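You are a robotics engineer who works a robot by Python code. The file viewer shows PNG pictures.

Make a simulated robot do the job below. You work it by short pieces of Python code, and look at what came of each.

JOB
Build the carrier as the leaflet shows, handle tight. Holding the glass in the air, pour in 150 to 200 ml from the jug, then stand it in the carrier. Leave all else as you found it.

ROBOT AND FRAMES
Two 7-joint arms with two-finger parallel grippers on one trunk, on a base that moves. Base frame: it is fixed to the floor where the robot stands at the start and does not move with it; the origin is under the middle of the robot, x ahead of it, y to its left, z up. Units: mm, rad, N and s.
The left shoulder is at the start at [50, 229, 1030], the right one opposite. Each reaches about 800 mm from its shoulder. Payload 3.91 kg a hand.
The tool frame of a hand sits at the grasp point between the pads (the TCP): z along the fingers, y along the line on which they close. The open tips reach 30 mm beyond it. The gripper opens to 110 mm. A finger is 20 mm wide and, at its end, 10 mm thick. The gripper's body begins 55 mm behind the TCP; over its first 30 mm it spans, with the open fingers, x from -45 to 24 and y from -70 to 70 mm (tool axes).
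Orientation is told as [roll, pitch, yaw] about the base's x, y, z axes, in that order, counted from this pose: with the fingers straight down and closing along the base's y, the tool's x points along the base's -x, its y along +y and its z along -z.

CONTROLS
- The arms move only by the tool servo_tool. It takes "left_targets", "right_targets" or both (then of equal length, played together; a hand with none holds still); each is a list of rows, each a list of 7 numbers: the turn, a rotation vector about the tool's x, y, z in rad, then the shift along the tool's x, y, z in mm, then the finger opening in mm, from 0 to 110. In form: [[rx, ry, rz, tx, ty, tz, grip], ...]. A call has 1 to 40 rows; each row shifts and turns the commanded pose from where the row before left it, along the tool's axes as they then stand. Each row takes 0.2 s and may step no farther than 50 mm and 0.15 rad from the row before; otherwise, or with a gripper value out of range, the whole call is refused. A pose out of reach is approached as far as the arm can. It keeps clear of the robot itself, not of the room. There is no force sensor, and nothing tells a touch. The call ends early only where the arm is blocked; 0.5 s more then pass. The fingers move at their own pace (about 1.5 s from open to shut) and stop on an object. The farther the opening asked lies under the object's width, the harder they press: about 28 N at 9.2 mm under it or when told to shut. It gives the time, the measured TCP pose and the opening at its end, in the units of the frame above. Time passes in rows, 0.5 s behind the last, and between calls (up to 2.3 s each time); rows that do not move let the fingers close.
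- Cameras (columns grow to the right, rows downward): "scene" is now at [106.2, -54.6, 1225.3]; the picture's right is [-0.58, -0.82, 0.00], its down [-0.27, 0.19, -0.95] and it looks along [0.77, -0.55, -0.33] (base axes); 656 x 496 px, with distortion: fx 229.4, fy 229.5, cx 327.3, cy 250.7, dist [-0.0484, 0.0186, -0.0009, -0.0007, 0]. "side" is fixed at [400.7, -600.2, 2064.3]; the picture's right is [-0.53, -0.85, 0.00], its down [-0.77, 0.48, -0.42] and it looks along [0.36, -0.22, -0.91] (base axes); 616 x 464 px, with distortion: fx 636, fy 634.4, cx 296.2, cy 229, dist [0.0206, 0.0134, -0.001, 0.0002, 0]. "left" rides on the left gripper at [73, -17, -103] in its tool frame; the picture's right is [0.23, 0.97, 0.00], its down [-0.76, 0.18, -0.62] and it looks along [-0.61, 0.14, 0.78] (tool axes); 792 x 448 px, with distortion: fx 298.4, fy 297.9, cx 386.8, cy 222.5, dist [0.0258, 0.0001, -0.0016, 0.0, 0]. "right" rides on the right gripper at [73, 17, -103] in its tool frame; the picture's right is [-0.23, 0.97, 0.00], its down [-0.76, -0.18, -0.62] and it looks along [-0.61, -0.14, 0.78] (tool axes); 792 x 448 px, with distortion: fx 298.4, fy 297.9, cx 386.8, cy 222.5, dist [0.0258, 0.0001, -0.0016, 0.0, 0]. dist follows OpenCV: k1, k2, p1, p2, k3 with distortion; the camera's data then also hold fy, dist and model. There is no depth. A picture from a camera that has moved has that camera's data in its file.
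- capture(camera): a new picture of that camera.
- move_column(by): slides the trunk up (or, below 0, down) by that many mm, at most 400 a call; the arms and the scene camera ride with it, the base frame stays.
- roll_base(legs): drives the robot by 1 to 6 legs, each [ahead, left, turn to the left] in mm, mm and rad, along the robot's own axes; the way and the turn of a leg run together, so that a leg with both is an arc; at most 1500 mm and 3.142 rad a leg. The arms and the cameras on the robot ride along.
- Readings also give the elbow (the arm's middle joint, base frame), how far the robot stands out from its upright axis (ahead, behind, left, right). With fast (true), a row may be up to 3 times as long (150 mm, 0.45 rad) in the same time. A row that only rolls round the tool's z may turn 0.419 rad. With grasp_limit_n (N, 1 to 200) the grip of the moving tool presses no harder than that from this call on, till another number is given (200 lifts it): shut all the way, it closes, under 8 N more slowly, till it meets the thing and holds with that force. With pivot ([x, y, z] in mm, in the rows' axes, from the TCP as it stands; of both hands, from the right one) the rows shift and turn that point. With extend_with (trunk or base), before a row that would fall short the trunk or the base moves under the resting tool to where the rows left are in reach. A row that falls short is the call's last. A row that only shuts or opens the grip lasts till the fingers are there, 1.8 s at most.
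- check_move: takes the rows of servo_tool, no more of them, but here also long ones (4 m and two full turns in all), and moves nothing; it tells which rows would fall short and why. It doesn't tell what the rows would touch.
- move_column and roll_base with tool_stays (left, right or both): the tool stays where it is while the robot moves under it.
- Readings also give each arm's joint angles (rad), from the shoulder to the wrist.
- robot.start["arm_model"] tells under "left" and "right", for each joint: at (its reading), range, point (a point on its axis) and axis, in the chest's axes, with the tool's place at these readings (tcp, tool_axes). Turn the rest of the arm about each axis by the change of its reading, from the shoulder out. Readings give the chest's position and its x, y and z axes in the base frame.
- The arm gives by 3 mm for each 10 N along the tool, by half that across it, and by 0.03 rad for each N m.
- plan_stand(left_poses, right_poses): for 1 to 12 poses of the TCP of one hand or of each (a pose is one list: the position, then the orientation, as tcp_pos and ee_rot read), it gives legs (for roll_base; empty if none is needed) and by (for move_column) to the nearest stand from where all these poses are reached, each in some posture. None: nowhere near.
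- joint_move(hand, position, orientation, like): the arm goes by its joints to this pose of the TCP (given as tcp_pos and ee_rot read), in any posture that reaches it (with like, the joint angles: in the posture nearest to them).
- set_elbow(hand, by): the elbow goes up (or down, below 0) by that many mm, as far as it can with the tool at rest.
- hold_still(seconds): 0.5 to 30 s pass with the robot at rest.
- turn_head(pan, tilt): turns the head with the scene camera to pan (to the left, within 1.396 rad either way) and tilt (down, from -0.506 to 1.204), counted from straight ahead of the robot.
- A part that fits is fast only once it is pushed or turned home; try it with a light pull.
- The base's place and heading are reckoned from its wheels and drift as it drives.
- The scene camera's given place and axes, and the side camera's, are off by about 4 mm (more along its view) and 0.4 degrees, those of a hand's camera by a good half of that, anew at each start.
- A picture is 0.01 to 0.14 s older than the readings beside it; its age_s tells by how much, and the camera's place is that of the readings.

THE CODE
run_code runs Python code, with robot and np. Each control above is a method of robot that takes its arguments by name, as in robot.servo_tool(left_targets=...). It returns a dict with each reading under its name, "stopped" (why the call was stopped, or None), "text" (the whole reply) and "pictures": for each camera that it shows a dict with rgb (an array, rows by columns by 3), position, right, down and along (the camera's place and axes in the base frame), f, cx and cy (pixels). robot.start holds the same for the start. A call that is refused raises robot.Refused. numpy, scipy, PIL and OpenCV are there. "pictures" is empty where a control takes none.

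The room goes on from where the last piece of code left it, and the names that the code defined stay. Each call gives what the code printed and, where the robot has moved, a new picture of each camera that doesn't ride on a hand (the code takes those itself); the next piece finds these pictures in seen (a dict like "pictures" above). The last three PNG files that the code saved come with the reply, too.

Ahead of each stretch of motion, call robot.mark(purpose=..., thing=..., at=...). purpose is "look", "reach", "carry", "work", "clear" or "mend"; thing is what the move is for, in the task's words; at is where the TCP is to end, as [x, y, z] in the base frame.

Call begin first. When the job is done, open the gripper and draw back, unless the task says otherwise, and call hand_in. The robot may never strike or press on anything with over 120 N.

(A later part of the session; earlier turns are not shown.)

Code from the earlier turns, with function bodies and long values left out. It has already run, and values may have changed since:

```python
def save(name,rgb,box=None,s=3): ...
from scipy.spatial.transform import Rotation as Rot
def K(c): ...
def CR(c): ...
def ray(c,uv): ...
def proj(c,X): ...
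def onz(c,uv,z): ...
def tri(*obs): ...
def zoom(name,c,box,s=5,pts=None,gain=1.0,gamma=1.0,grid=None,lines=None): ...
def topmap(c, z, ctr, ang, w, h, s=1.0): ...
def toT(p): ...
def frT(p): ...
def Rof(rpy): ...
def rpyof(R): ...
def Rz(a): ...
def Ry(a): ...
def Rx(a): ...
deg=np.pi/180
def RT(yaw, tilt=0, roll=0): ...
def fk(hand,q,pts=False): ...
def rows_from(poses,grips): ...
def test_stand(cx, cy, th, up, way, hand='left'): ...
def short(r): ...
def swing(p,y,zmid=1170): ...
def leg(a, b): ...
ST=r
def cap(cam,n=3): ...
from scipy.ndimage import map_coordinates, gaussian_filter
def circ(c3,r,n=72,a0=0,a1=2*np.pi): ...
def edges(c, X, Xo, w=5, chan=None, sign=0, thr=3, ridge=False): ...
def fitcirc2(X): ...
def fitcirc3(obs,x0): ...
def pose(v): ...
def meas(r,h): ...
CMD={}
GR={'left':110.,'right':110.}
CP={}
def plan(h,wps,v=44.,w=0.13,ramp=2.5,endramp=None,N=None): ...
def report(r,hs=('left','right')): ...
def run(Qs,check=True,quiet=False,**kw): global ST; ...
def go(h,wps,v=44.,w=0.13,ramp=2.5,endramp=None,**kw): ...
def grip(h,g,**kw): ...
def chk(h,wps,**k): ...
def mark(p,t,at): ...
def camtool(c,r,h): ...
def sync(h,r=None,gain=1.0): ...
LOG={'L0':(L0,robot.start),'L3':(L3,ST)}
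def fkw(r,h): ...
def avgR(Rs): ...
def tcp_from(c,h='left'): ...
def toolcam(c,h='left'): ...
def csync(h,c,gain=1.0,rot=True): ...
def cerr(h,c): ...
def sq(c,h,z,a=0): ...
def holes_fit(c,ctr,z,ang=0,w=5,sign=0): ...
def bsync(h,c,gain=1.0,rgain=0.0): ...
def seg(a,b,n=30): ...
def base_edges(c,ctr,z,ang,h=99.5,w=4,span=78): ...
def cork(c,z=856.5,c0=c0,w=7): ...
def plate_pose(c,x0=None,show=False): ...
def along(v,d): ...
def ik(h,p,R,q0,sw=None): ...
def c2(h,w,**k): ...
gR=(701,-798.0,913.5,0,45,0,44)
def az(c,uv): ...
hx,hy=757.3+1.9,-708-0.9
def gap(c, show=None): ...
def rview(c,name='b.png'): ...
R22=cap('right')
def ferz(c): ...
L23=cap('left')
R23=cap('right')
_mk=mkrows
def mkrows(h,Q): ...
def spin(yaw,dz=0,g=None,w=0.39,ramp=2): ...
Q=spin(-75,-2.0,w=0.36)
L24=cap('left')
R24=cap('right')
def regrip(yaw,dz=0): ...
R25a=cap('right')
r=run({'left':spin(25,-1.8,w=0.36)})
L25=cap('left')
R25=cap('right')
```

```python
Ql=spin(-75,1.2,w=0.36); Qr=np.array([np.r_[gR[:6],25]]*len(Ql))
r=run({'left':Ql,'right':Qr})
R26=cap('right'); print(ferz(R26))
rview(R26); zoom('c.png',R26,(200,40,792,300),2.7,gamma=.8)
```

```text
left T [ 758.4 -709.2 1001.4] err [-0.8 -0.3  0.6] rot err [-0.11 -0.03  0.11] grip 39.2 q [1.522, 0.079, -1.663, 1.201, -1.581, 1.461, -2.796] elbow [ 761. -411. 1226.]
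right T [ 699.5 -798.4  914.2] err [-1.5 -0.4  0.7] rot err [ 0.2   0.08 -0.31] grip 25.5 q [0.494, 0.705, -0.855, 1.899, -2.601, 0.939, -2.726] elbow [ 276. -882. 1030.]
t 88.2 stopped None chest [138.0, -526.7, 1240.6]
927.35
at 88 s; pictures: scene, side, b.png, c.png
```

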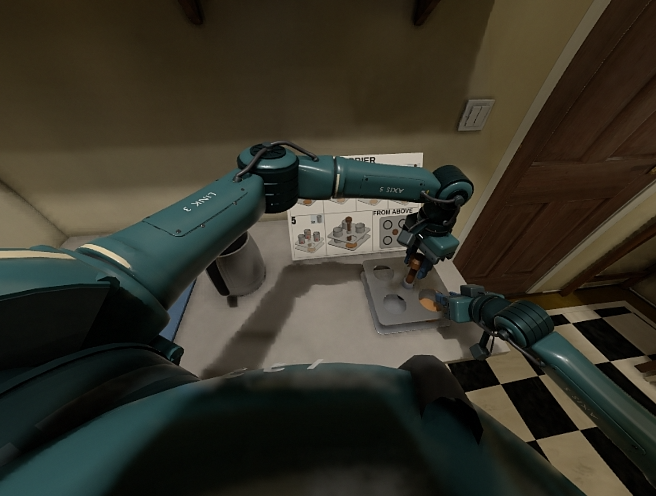

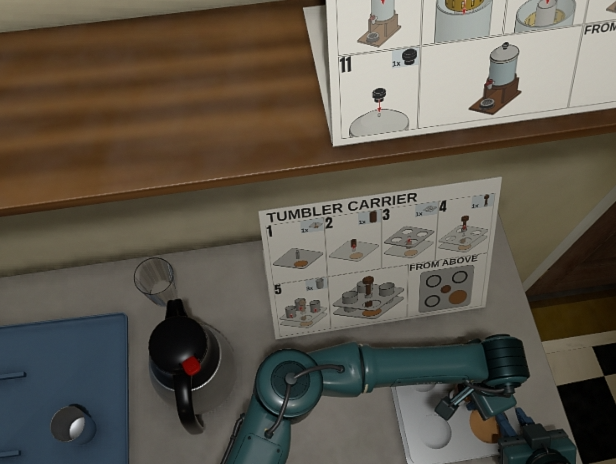

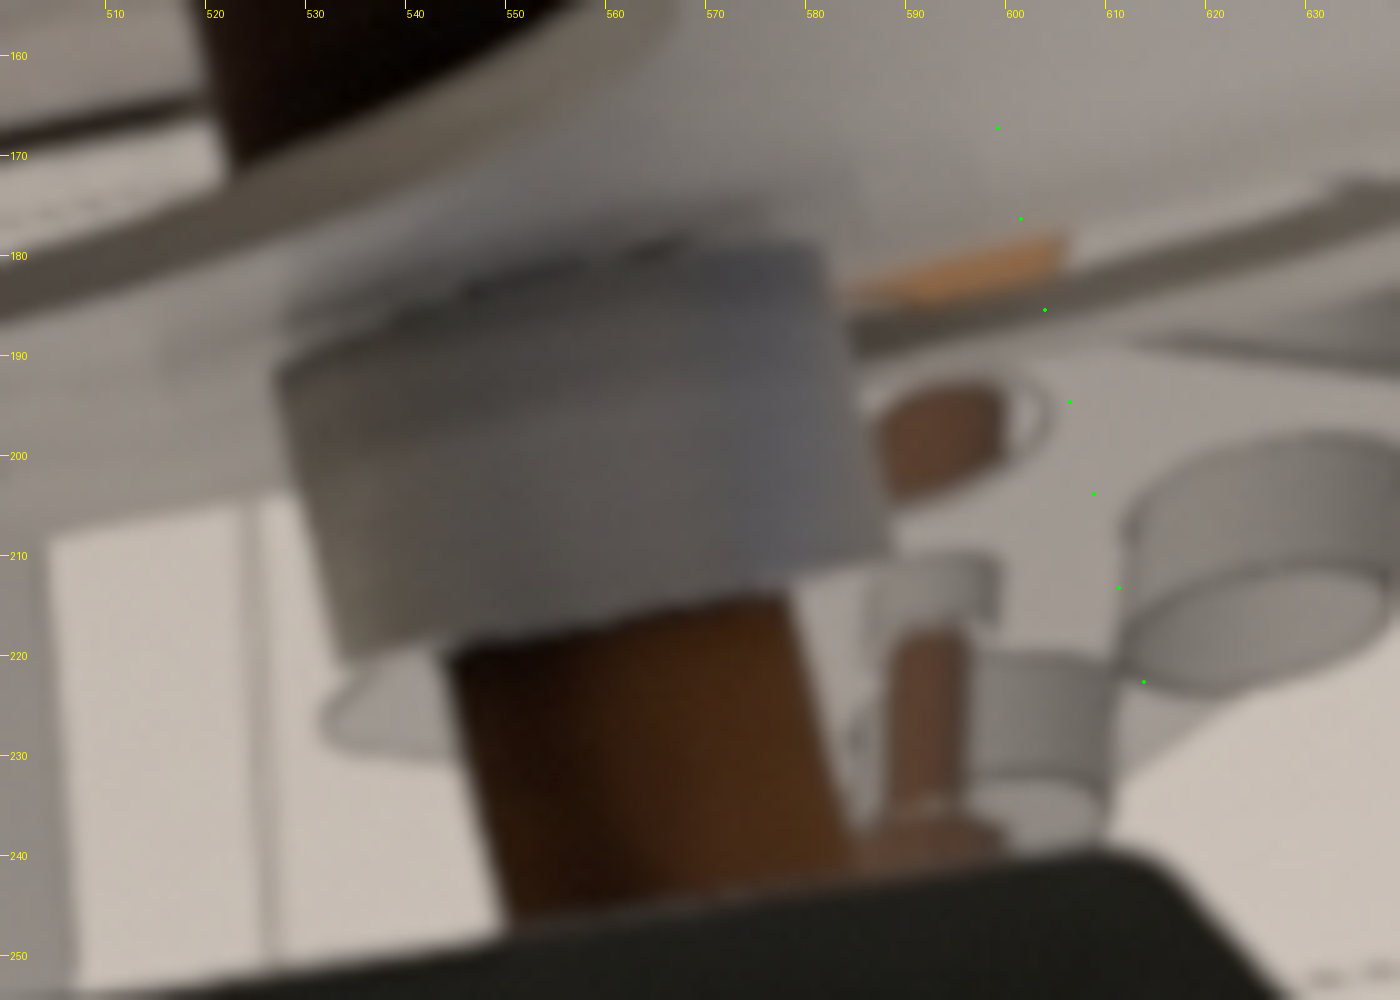

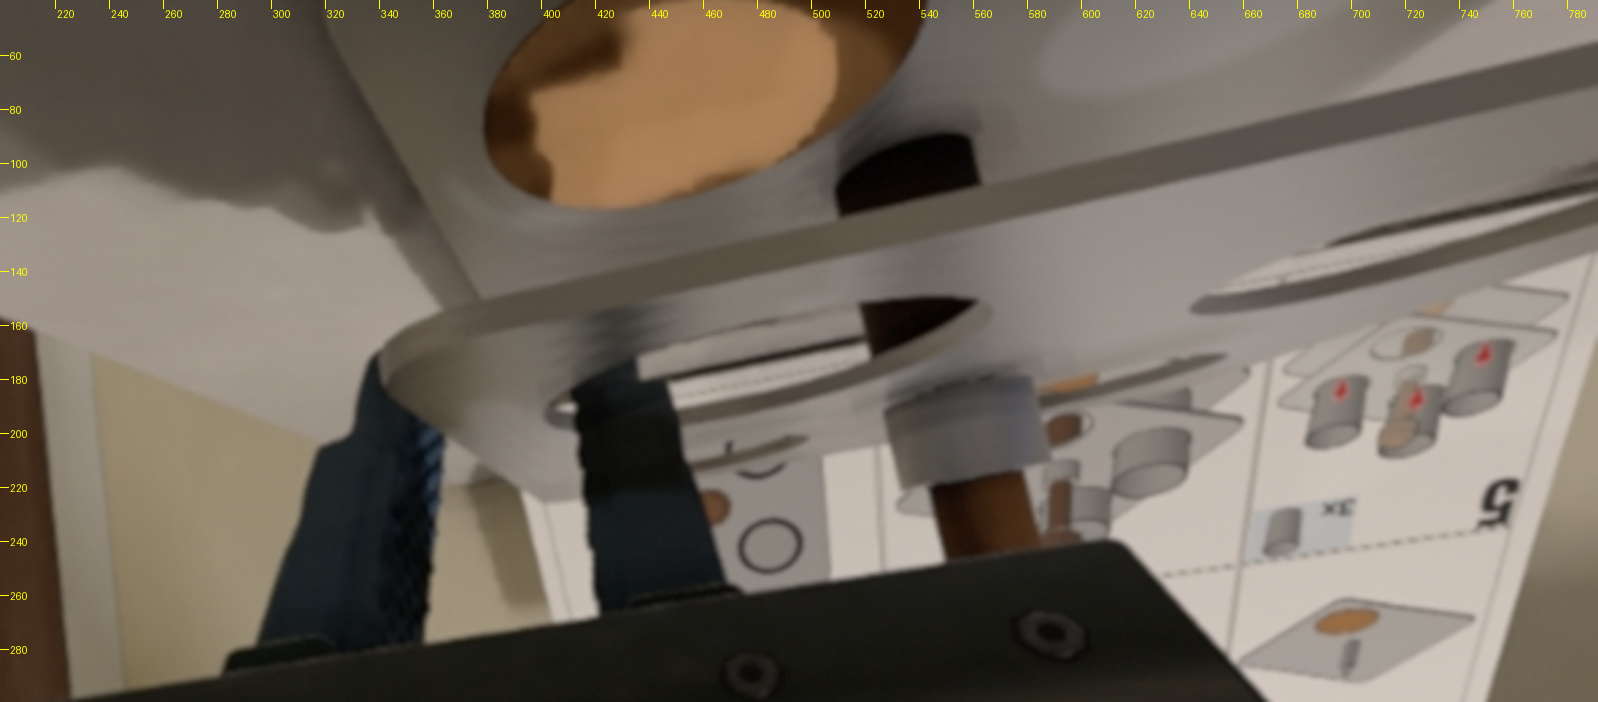

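```python
r=regrip(245,0.3)
r=run({'left':spin(-75,-1.1,w=0.36)})
L27=cap('left'); R27=cap('right'); print(ferz(R27)); cerr('right',R27)
zoom('a.png',L27,(300,80,480,270),6,gamma=.8); rview(R27); zoom('c.png',R27,(200,40,792,300),2.7,gamma=.8)
```

```text
left T [ 758.6 -709.2 1000.3] err [-0.6 -0.3  0.3] rot err [ 0.07 -0.04 -0.34] grip 39.2 q [1.522, 0.079, -1.663, 1.201, -1.581, 1.466, -2.801] elbow [ 764. -413. 1222.]
t 97.2 stopped None chest [138.7, -526.4, 1238.9]
926.0
cam-tcp [ 698.91 -797.91  913.74] err [-2.09  0.09  0.24] rot [ 0.12  0.06 -0.32]
at 97 s; pictures: scene, side, a.png, b.png, c.png
```

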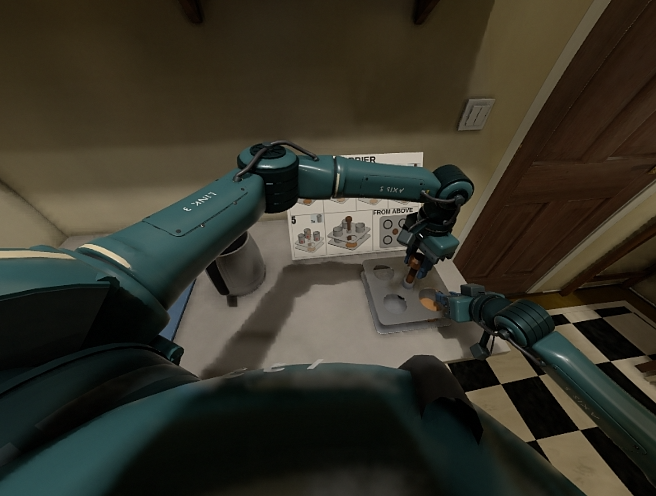

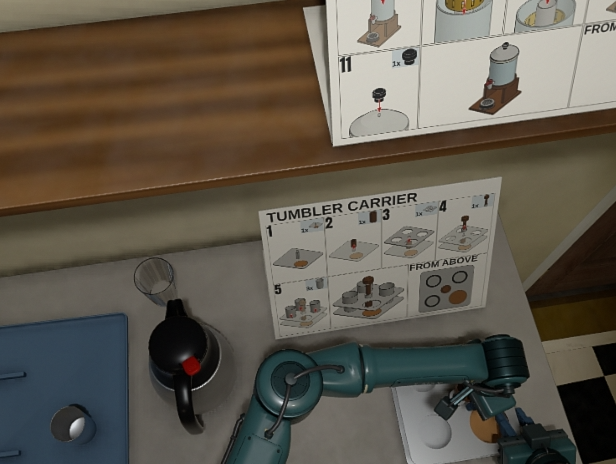

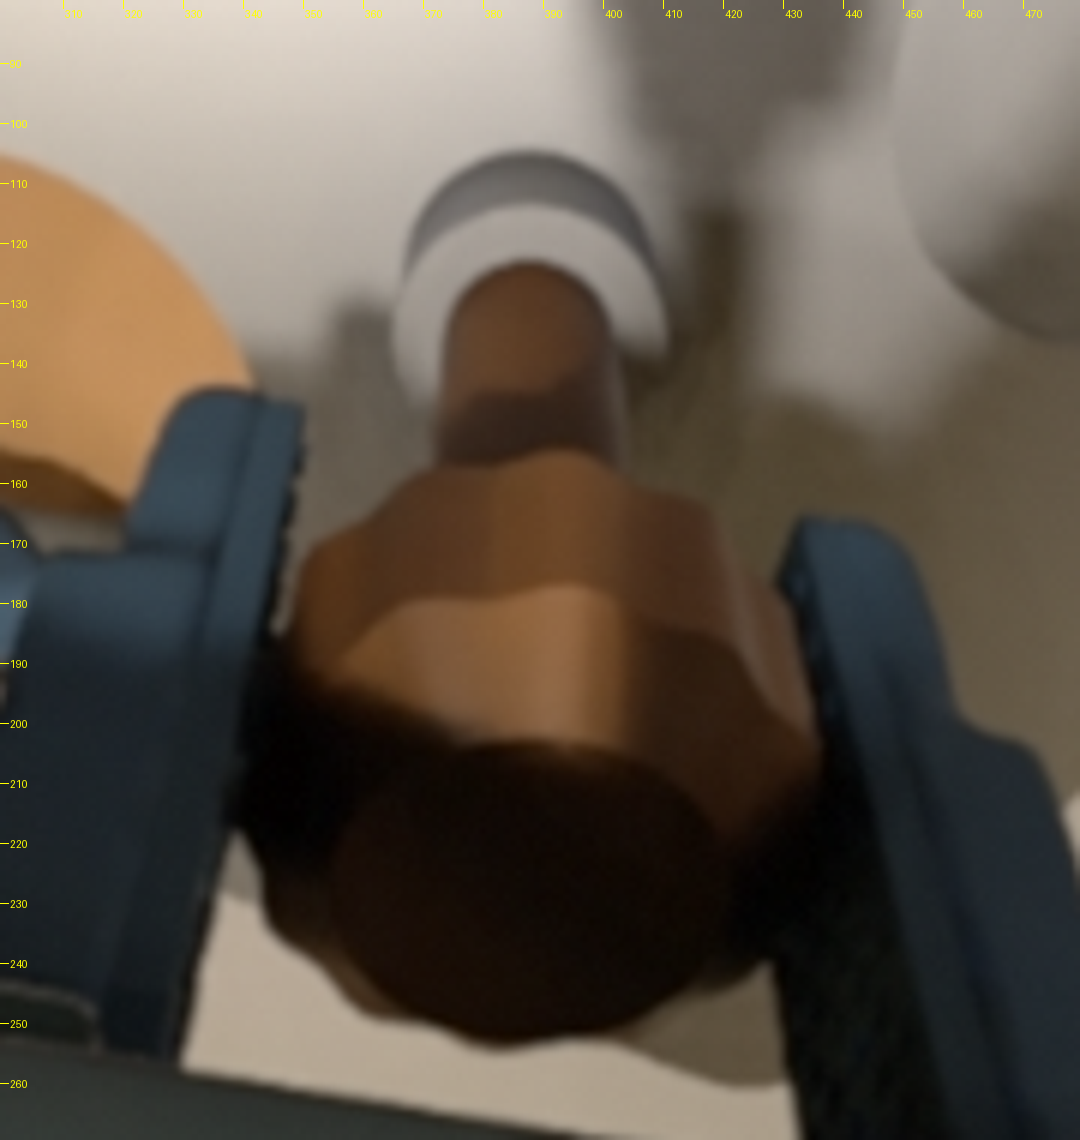

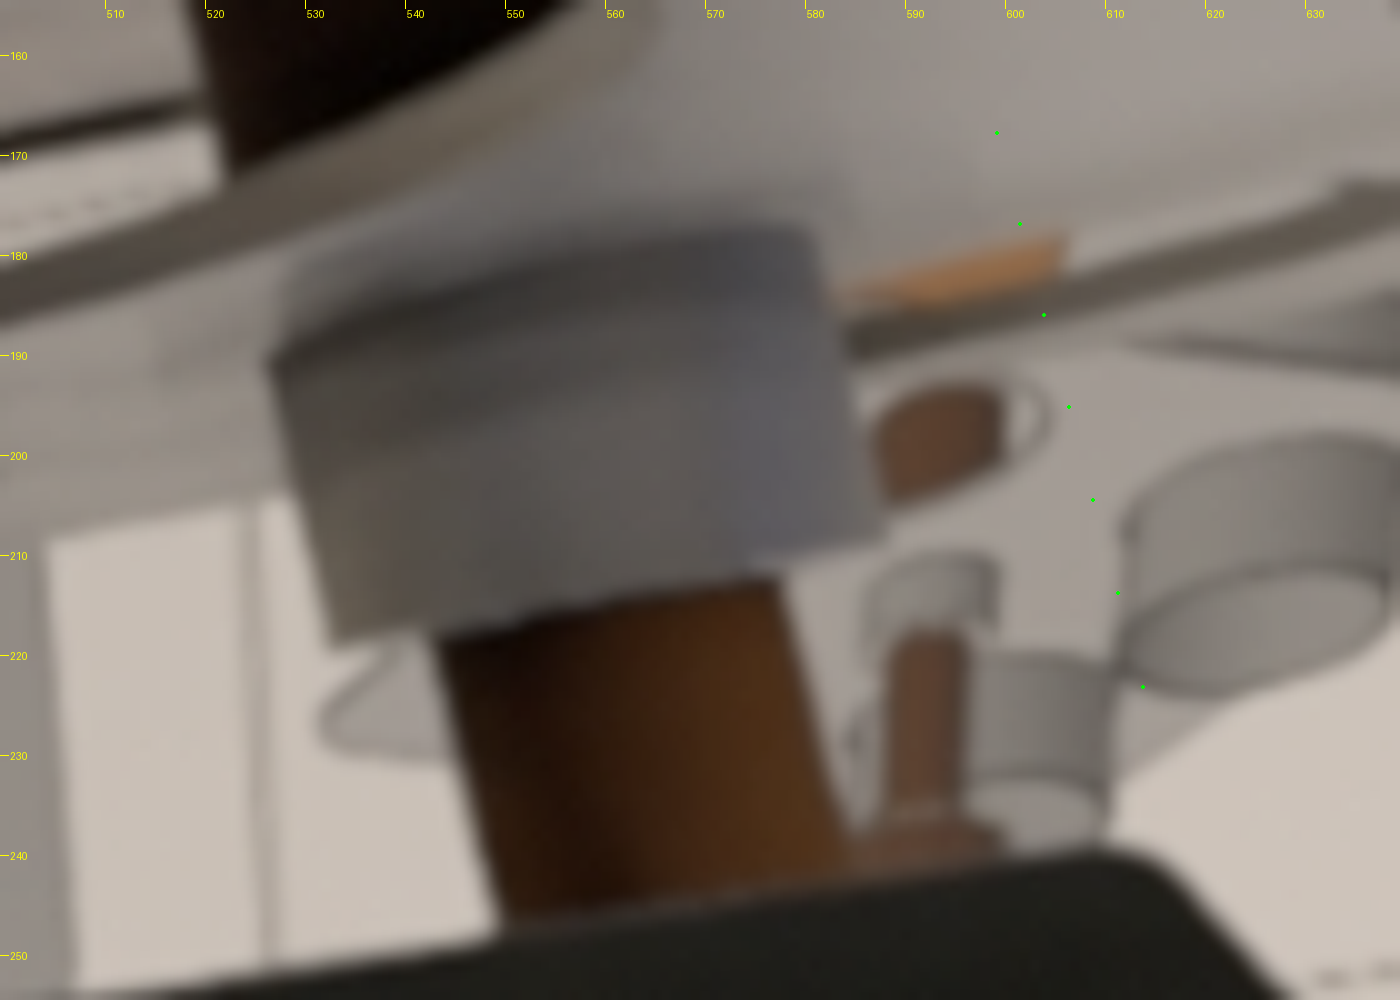

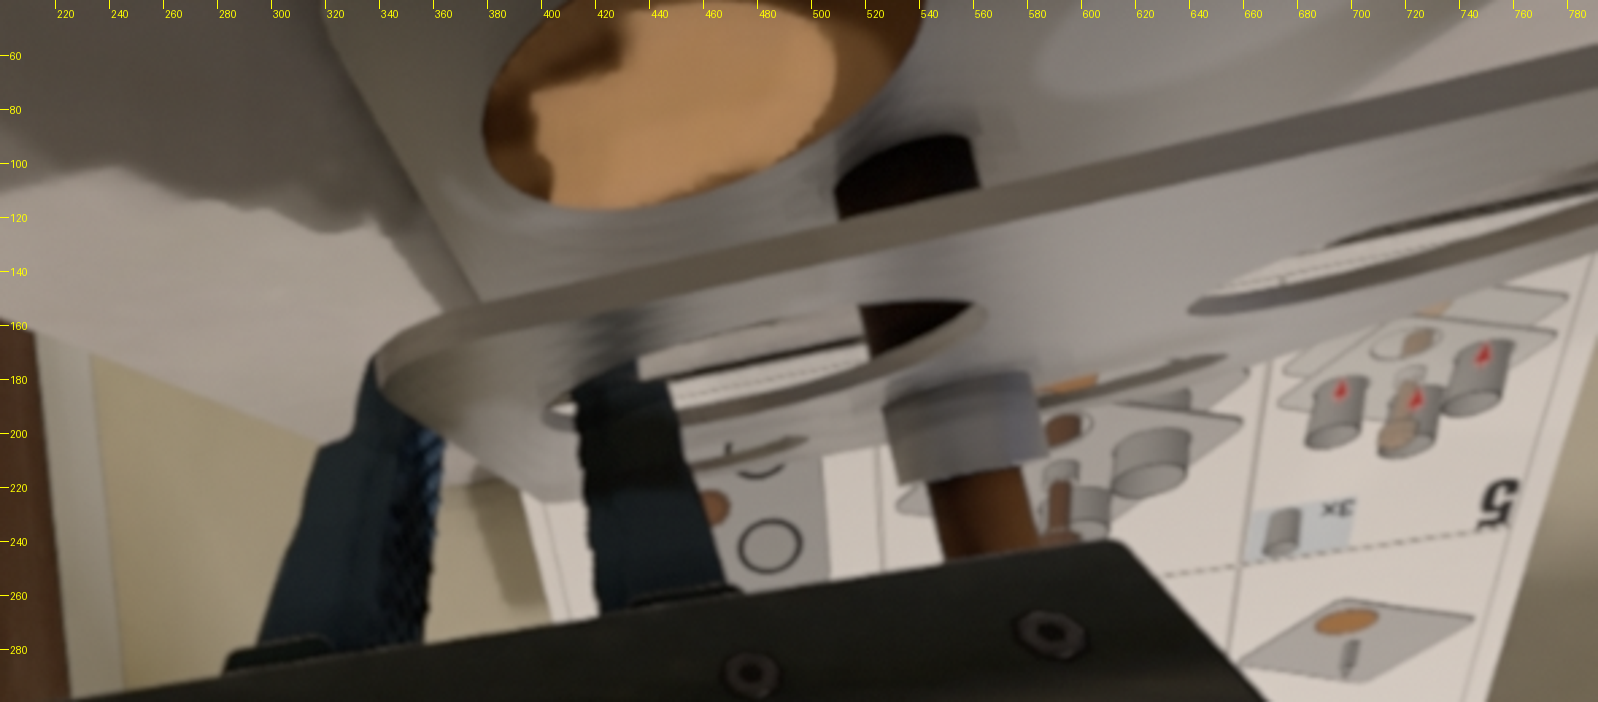

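```python
v=np.r_[CMD['left'],54.]; GR['left']=54.
Q1=spin(245,0.1,54,w=0.40,ramp=1.5); Ql=np.vstack([[v],Q1,[np.r_[Q1[-1][:6],0]]])
Qr=np.array([np.r_[gR[:6],25]]*(len(Ql)-1)+[np.r_[gR[:6],12]])
r=run({'left':Ql,'right':Qr})
L28a=cap('left')
def zerr():
    p,R=meas(ST,'left'); return Rot.from_matrix(R@CP['left'][1].T).as_rotvec()[2]/deg
for yaw in (85,5,-75):
    r=run({'left':spin(yaw,-0.3,w=0.28)})
    R28=cap('right'); print('windup',round(zerr(),2),ferz(R28)); cerr('right',R28)
    if zerr()>0.7 or r['stopped']: break
L28=cap('left')
zoom('a.png',L28,(300,80,480,270),6,gamma=.8); zoom('b.png',L28a,(300,80,480,270),6,gamma=.8); zoom('c.png',R28,(200,40,792,300),2.7,gamma=.8)
```

```text
left T [ 758.4 -709.2  999.8] err [-0.8 -0.3 -0.3] rot err [-0.13 -0.    0.18] grip 39.2 q [1.515, 0.079, -1.658, 1.203, -1.59, 1.464, 2.794] elbow [ 764. -409. 1222.]
right T [ 699.3 -798.1  914. ] err [-1.7 -0.1  0.5] rot err [ 0.24  0.14 -0.22] grip 15.9 q [0.496, 0.705, -0.855, 1.899, -2.599, 0.941, -2.726] elbow [ 280. -881. 1030.]
t 102.3 stopped None chest [138.4, -526.2, 1240.6]
left T [ 759.3 -708.9  998.8] err [ 0.1  0.  -1. ] rot err [0.12 0.05 0.03] grip 39.2 q [1.517, 0.077, -1.662, 1.199, -1.585, 1.464, -0.002] elbow [ 764. -410. 1220.]
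t 105.1 stopped None chest [138.5, -526.0, 1240.6]
windup 0.03 925.35
cam-tcp [ 698.62 -797.76  913.72] err [-2.38  0.24  0.22] rot [ 0.15  0.16 -0.3 ]
left T [ 759.5 -709.2  998.5] err [ 0.3 -0.3 -1. ] rot err [ 0.12 -0.1  -0.07] grip 39.2 q [1.518, 0.077, -1.665, 1.199, -1.587, 1.463, -1.398] elbow [ 764. -410. 1220.]
t 106.8 stopped None chest [138.5, -526.1, 1240.6]
windup -0.07 925.65
cam-tcp [ 698.   -797.81  913.99] err [-3.    0.19  0.49] rot [ 0.19  0.12 -0.31]
left T [ 759.3 -709.4  998.3] err [ 0.1 -0.5 -0.9] rot err [-0.04 -0.07  0.23] grip 39.2 q [1.518, 0.079, -1.665, 1.203, -1.585, 1.459, -2.789] elbow [ 764. -410. 1220.]
t 108.6 stopped None chest [138.4, -526.4, 1240.6]
windup 0.23 926.05
cam-tcp [ 698.91 -798.01  914.21] err [-2.09 -0.01  0.71] rot [ 0.27  0.38 -0.37]
at 109 s; pictures: scene, side, a.png, b.png, c.png
```

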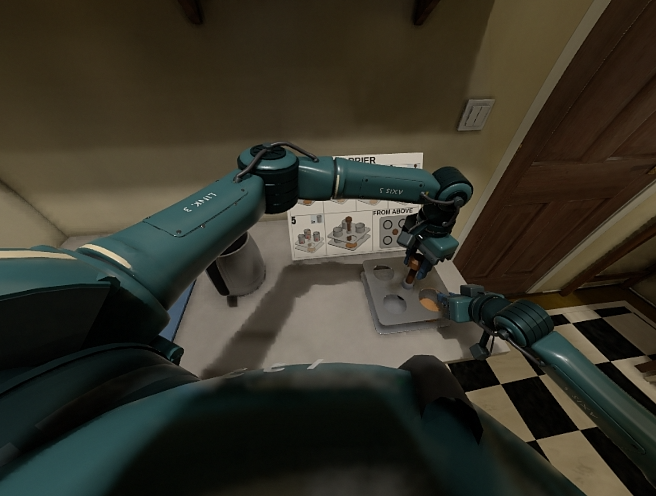

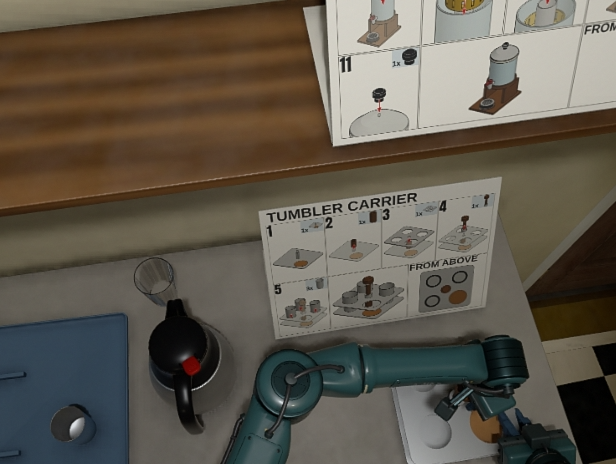

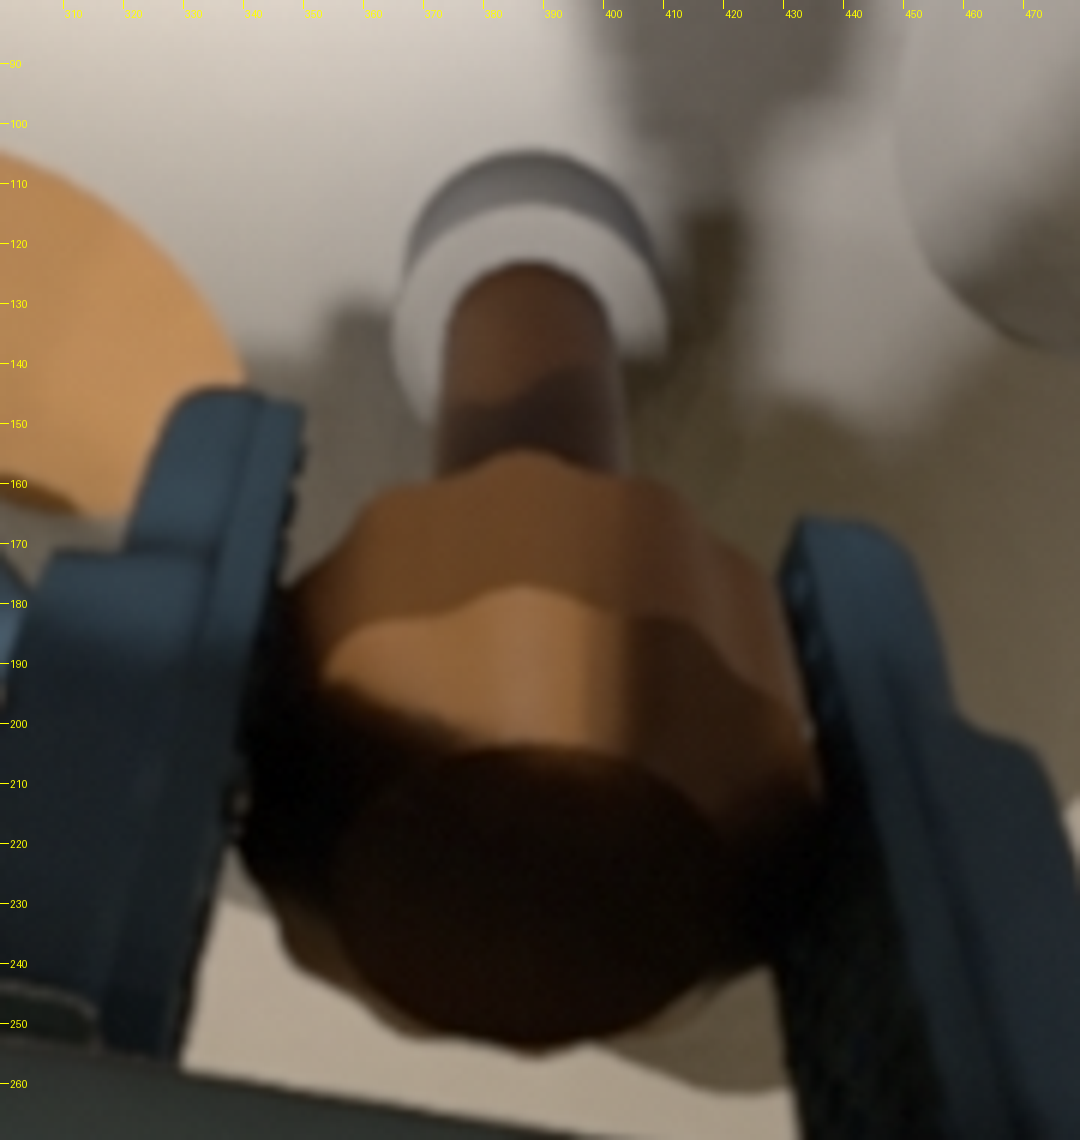

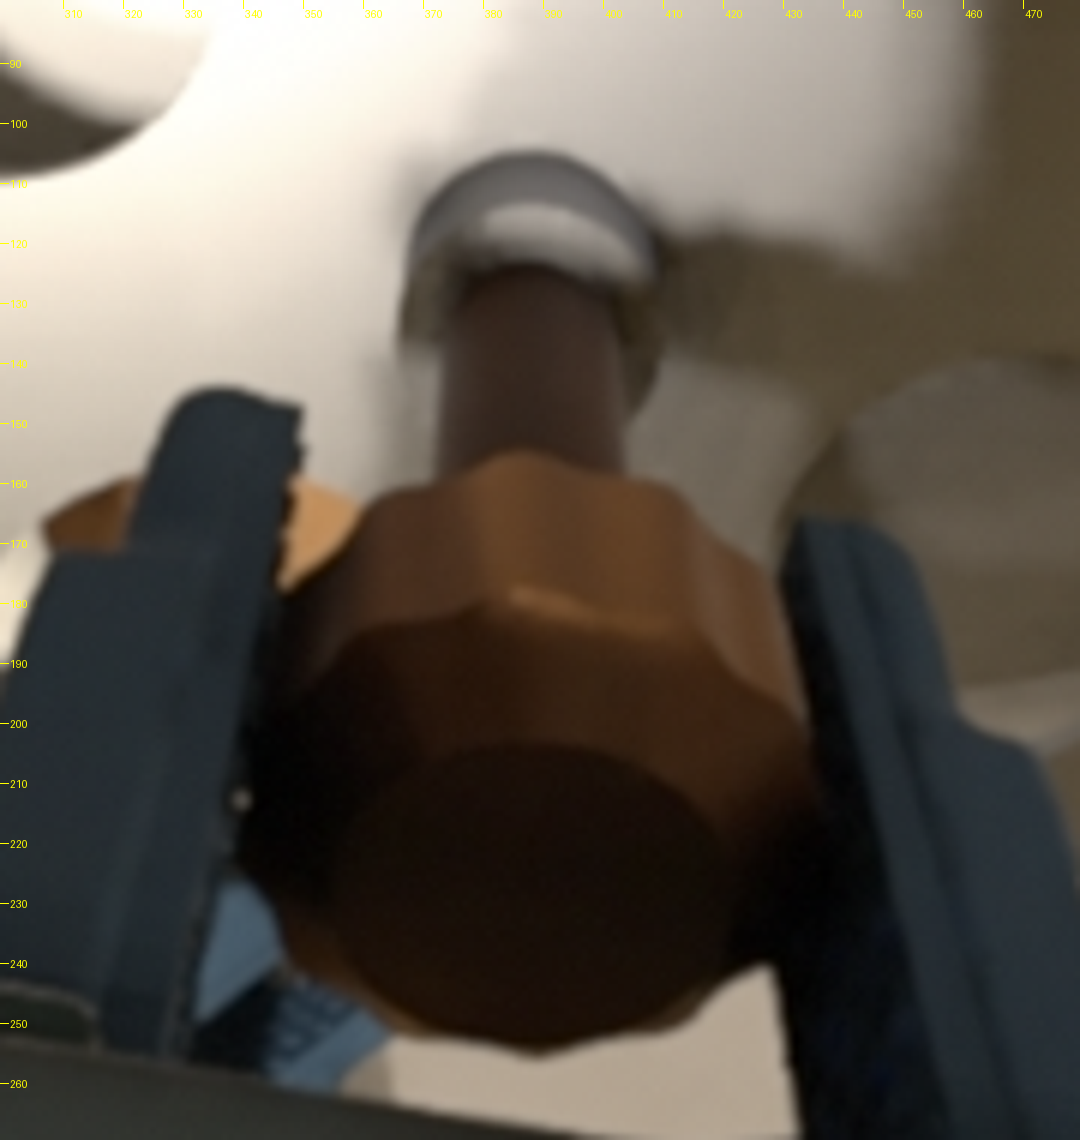

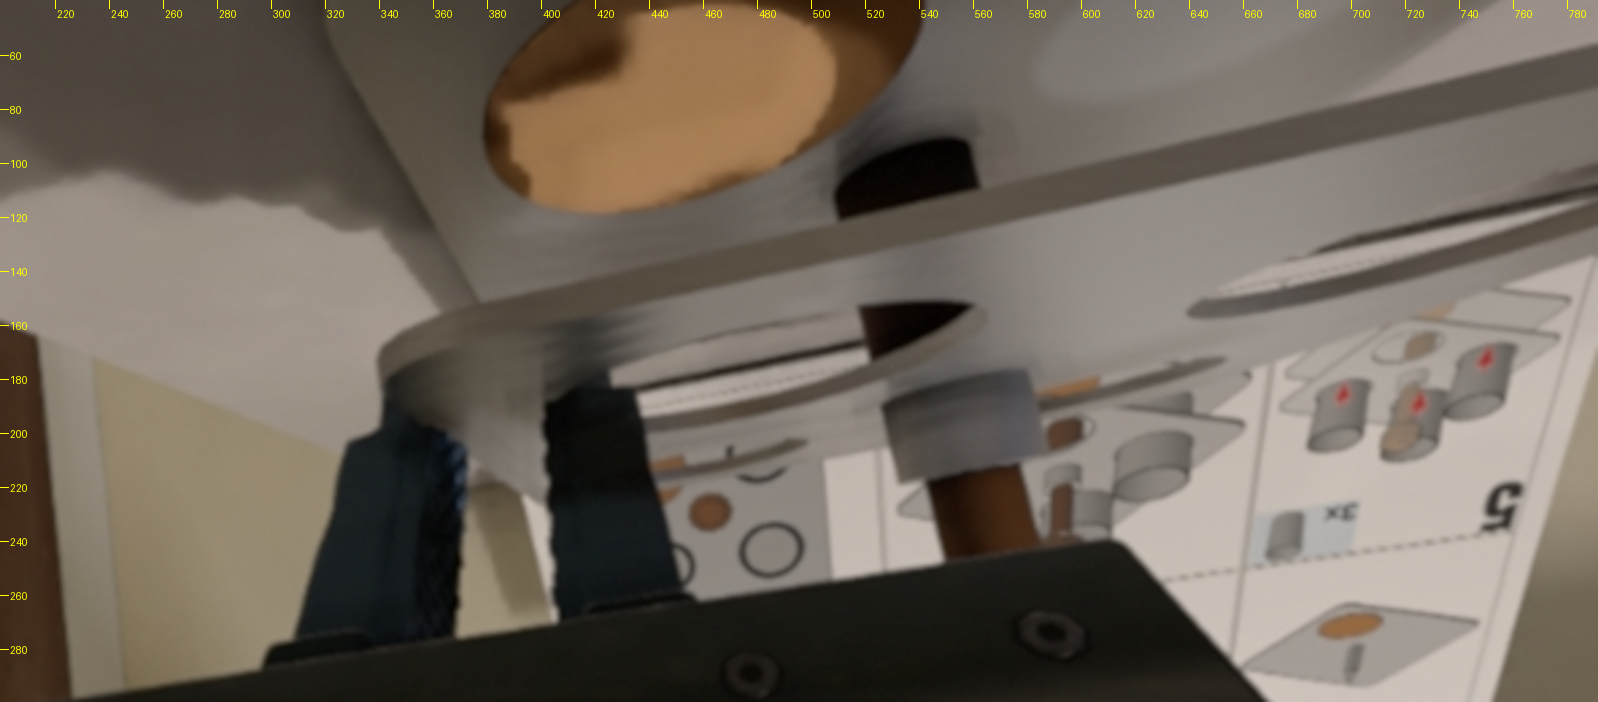

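```python
v=np.r_[CMD['left'],54.]; GR['left']=54.
Q1=spin(75,0,54,w=0.40,ramp=1.5); Ql=np.vstack([[v],Q1,[np.r_[Q1[-1][:6],0]]])
Qr=np.array([np.r_[gR[:6],12]]*(len(Ql)-1)+[np.r_[gR[:6],0]])
r=run({'left':Ql,'right':Qr})
L29a=cap('left')
def lobes(c):
    t=toolcam(c); a=np.linspace(-1.0,0.6,160); g=np.asarray(c['rgb'],float).mean(2)
    e=edges(t,circ((0,0,8.5),19.3,120,-0.9,0.5),circ((0,0,8.5),22,120,-0.9,0.5),w=7,chan=(1,0,-1),sign=-1,thr=1); X=onz(t,e,8.5)
    th=np.arctan2(X[:,1],X[:,0]); rr=np.hypot(X[:,0],X[:,1]); A=np.c_[np.cos(12*th),np.sin(12*th),np.ones_like(th),th]
    k=np.linalg.lstsq(A,rr,rcond=None)[0]; return round(np.degrees(np.arctan2(k[1],k[0]))/12,1),round(np.hypot(k[0],k[1]),2)
print('lobes',lobes(L28a),lobes(L28),lobes(L29a))
r=run({'left':spin(35,-0.1,w=0.16)})
L29=cap('left'); R29=cap('right'); print('windup',round(zerr(),2),ferz(R29),'lobes',lobes(L29)); cerr('right',R29)
zoom('a.png',L29,(300,80,480,270),6,gamma=.8); zoom('c.png',R29,(200,40,792,300),2.7,gamma=.8)
```

```text
left T [ 758.2 -708.9 1000.3] err [-1.  -0.   1.1] rot err [ 0.28 -0.07  0.17] grip 39.2 q [1.518, 0.072, -1.67, 1.192, -1.581, 1.461, -0.178] elbow [ 764. -412. 1224.]
right T [ 699.8 -798.6  913.6] err [-1.2 -0.6  0.1] rot err [ 0.2   0.25 -0.14] grip 15.5 q [0.496, 0.705, -0.857, 1.892, -2.597, 0.935, -2.73] elbow [ 280. -879. 1031.]
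t 116.4 stopped None chest [138.8, -527.0, 1242.5]
lobes (np.float64(13.3), np.float64(0.56)) (np.float64(-14.1), np.float64(0.39)) (np.float64(13.9), np.float64(0.43))
left T [ 757.7 -708.6 1000.2] err [-1.5  0.3  1.1] rot err [ 0.17 -0.23  0.41] grip 39.2 q [1.518, 0.073, -1.672, 1.197, -1.583, 1.457, -0.866] elbow [ 761. -412. 1223.]
t 118.6 stopped None chest [138.7, -527.0, 1242.5]
windup 0.41 924.75 lobes (np.float64(-13.7), np.float64(0.37))
cam-tcp [ 698.01 -799.31  913.48] err [-2.99 -1.31 -0.02] rot [ 0.04  0.28 -0.39]
at 119 s; pictures: scene, side, a.png, c.png
```

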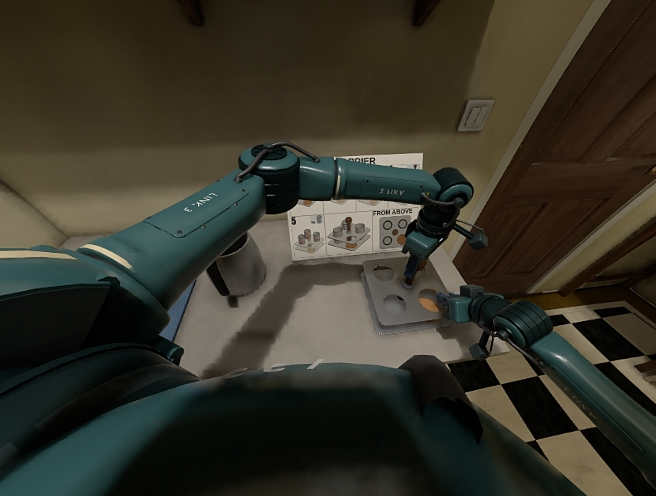

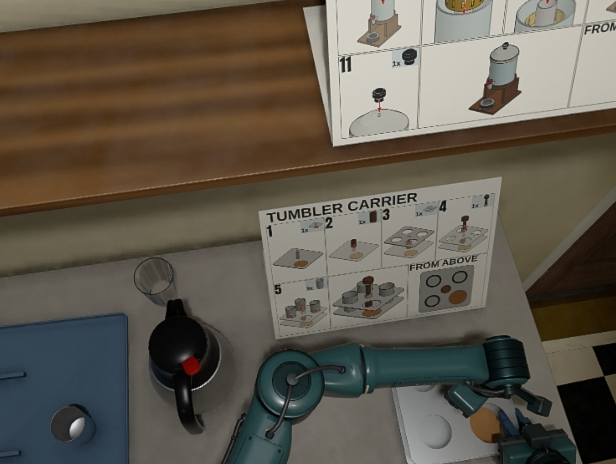

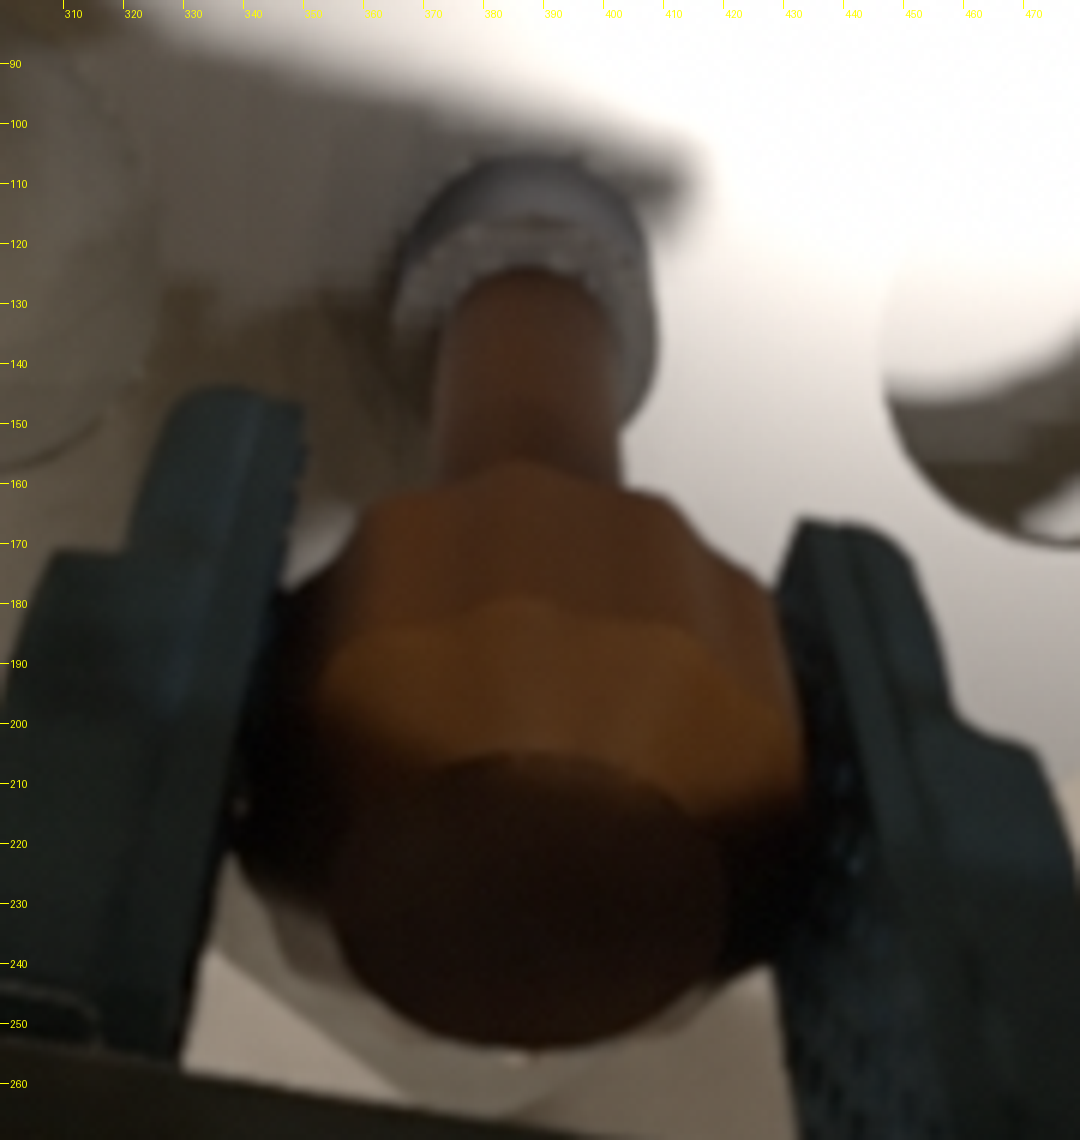

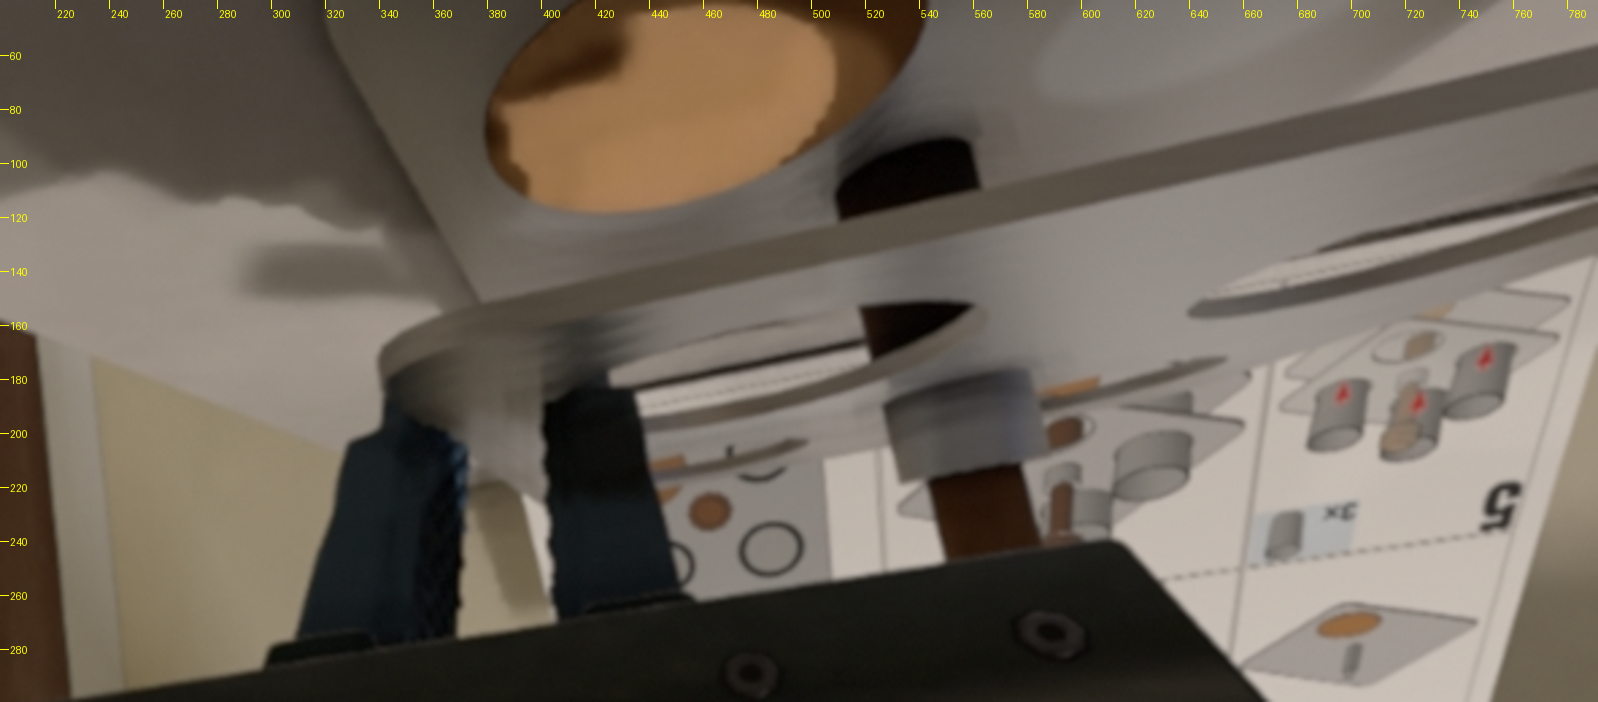

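```python
r=run({'left':spin(-15,0,w=0.16)})
L30=cap('left'); R30=cap('right'); print('windup',round(zerr(),2),ferz(R30),'lobes',lobes(L30)); cerr('right',R30); cerr('left',L30)
zoom('a.png',L30,(300,80,480,270),6,gamma=.8); zoom('c.png',R30,(200,40,792,300),2.7,gamma=.8)
```

```text
left T [ 756.7 -709.2  999.4] err [-2.5 -0.3  0.3] rot err [-0.02 -0.29  0.91] grip 39.2 q [1.52, 0.079, -1.672, 1.206, -1.585, 1.454, -1.724] elbow [ 763. -407. 1224.]
t 122.9 stopped None chest [138.7, -526.9, 1242.5]
windup 0.91 924.85 lobes (np.float64(-14.0), np.float64(0.44))
cam-tcp [ 697.91 -799.29  913.37] err [-3.09 -1.29 -0.13] rot [ 0.03  0.29 -0.47]
cam-tcp [ 756.24 -708.04  998.57] err [-2.96  0.86 -0.53] rot [-0.01 -0.28  0.82]
at 123 s; pictures: scene, side, a.png, c.png
```

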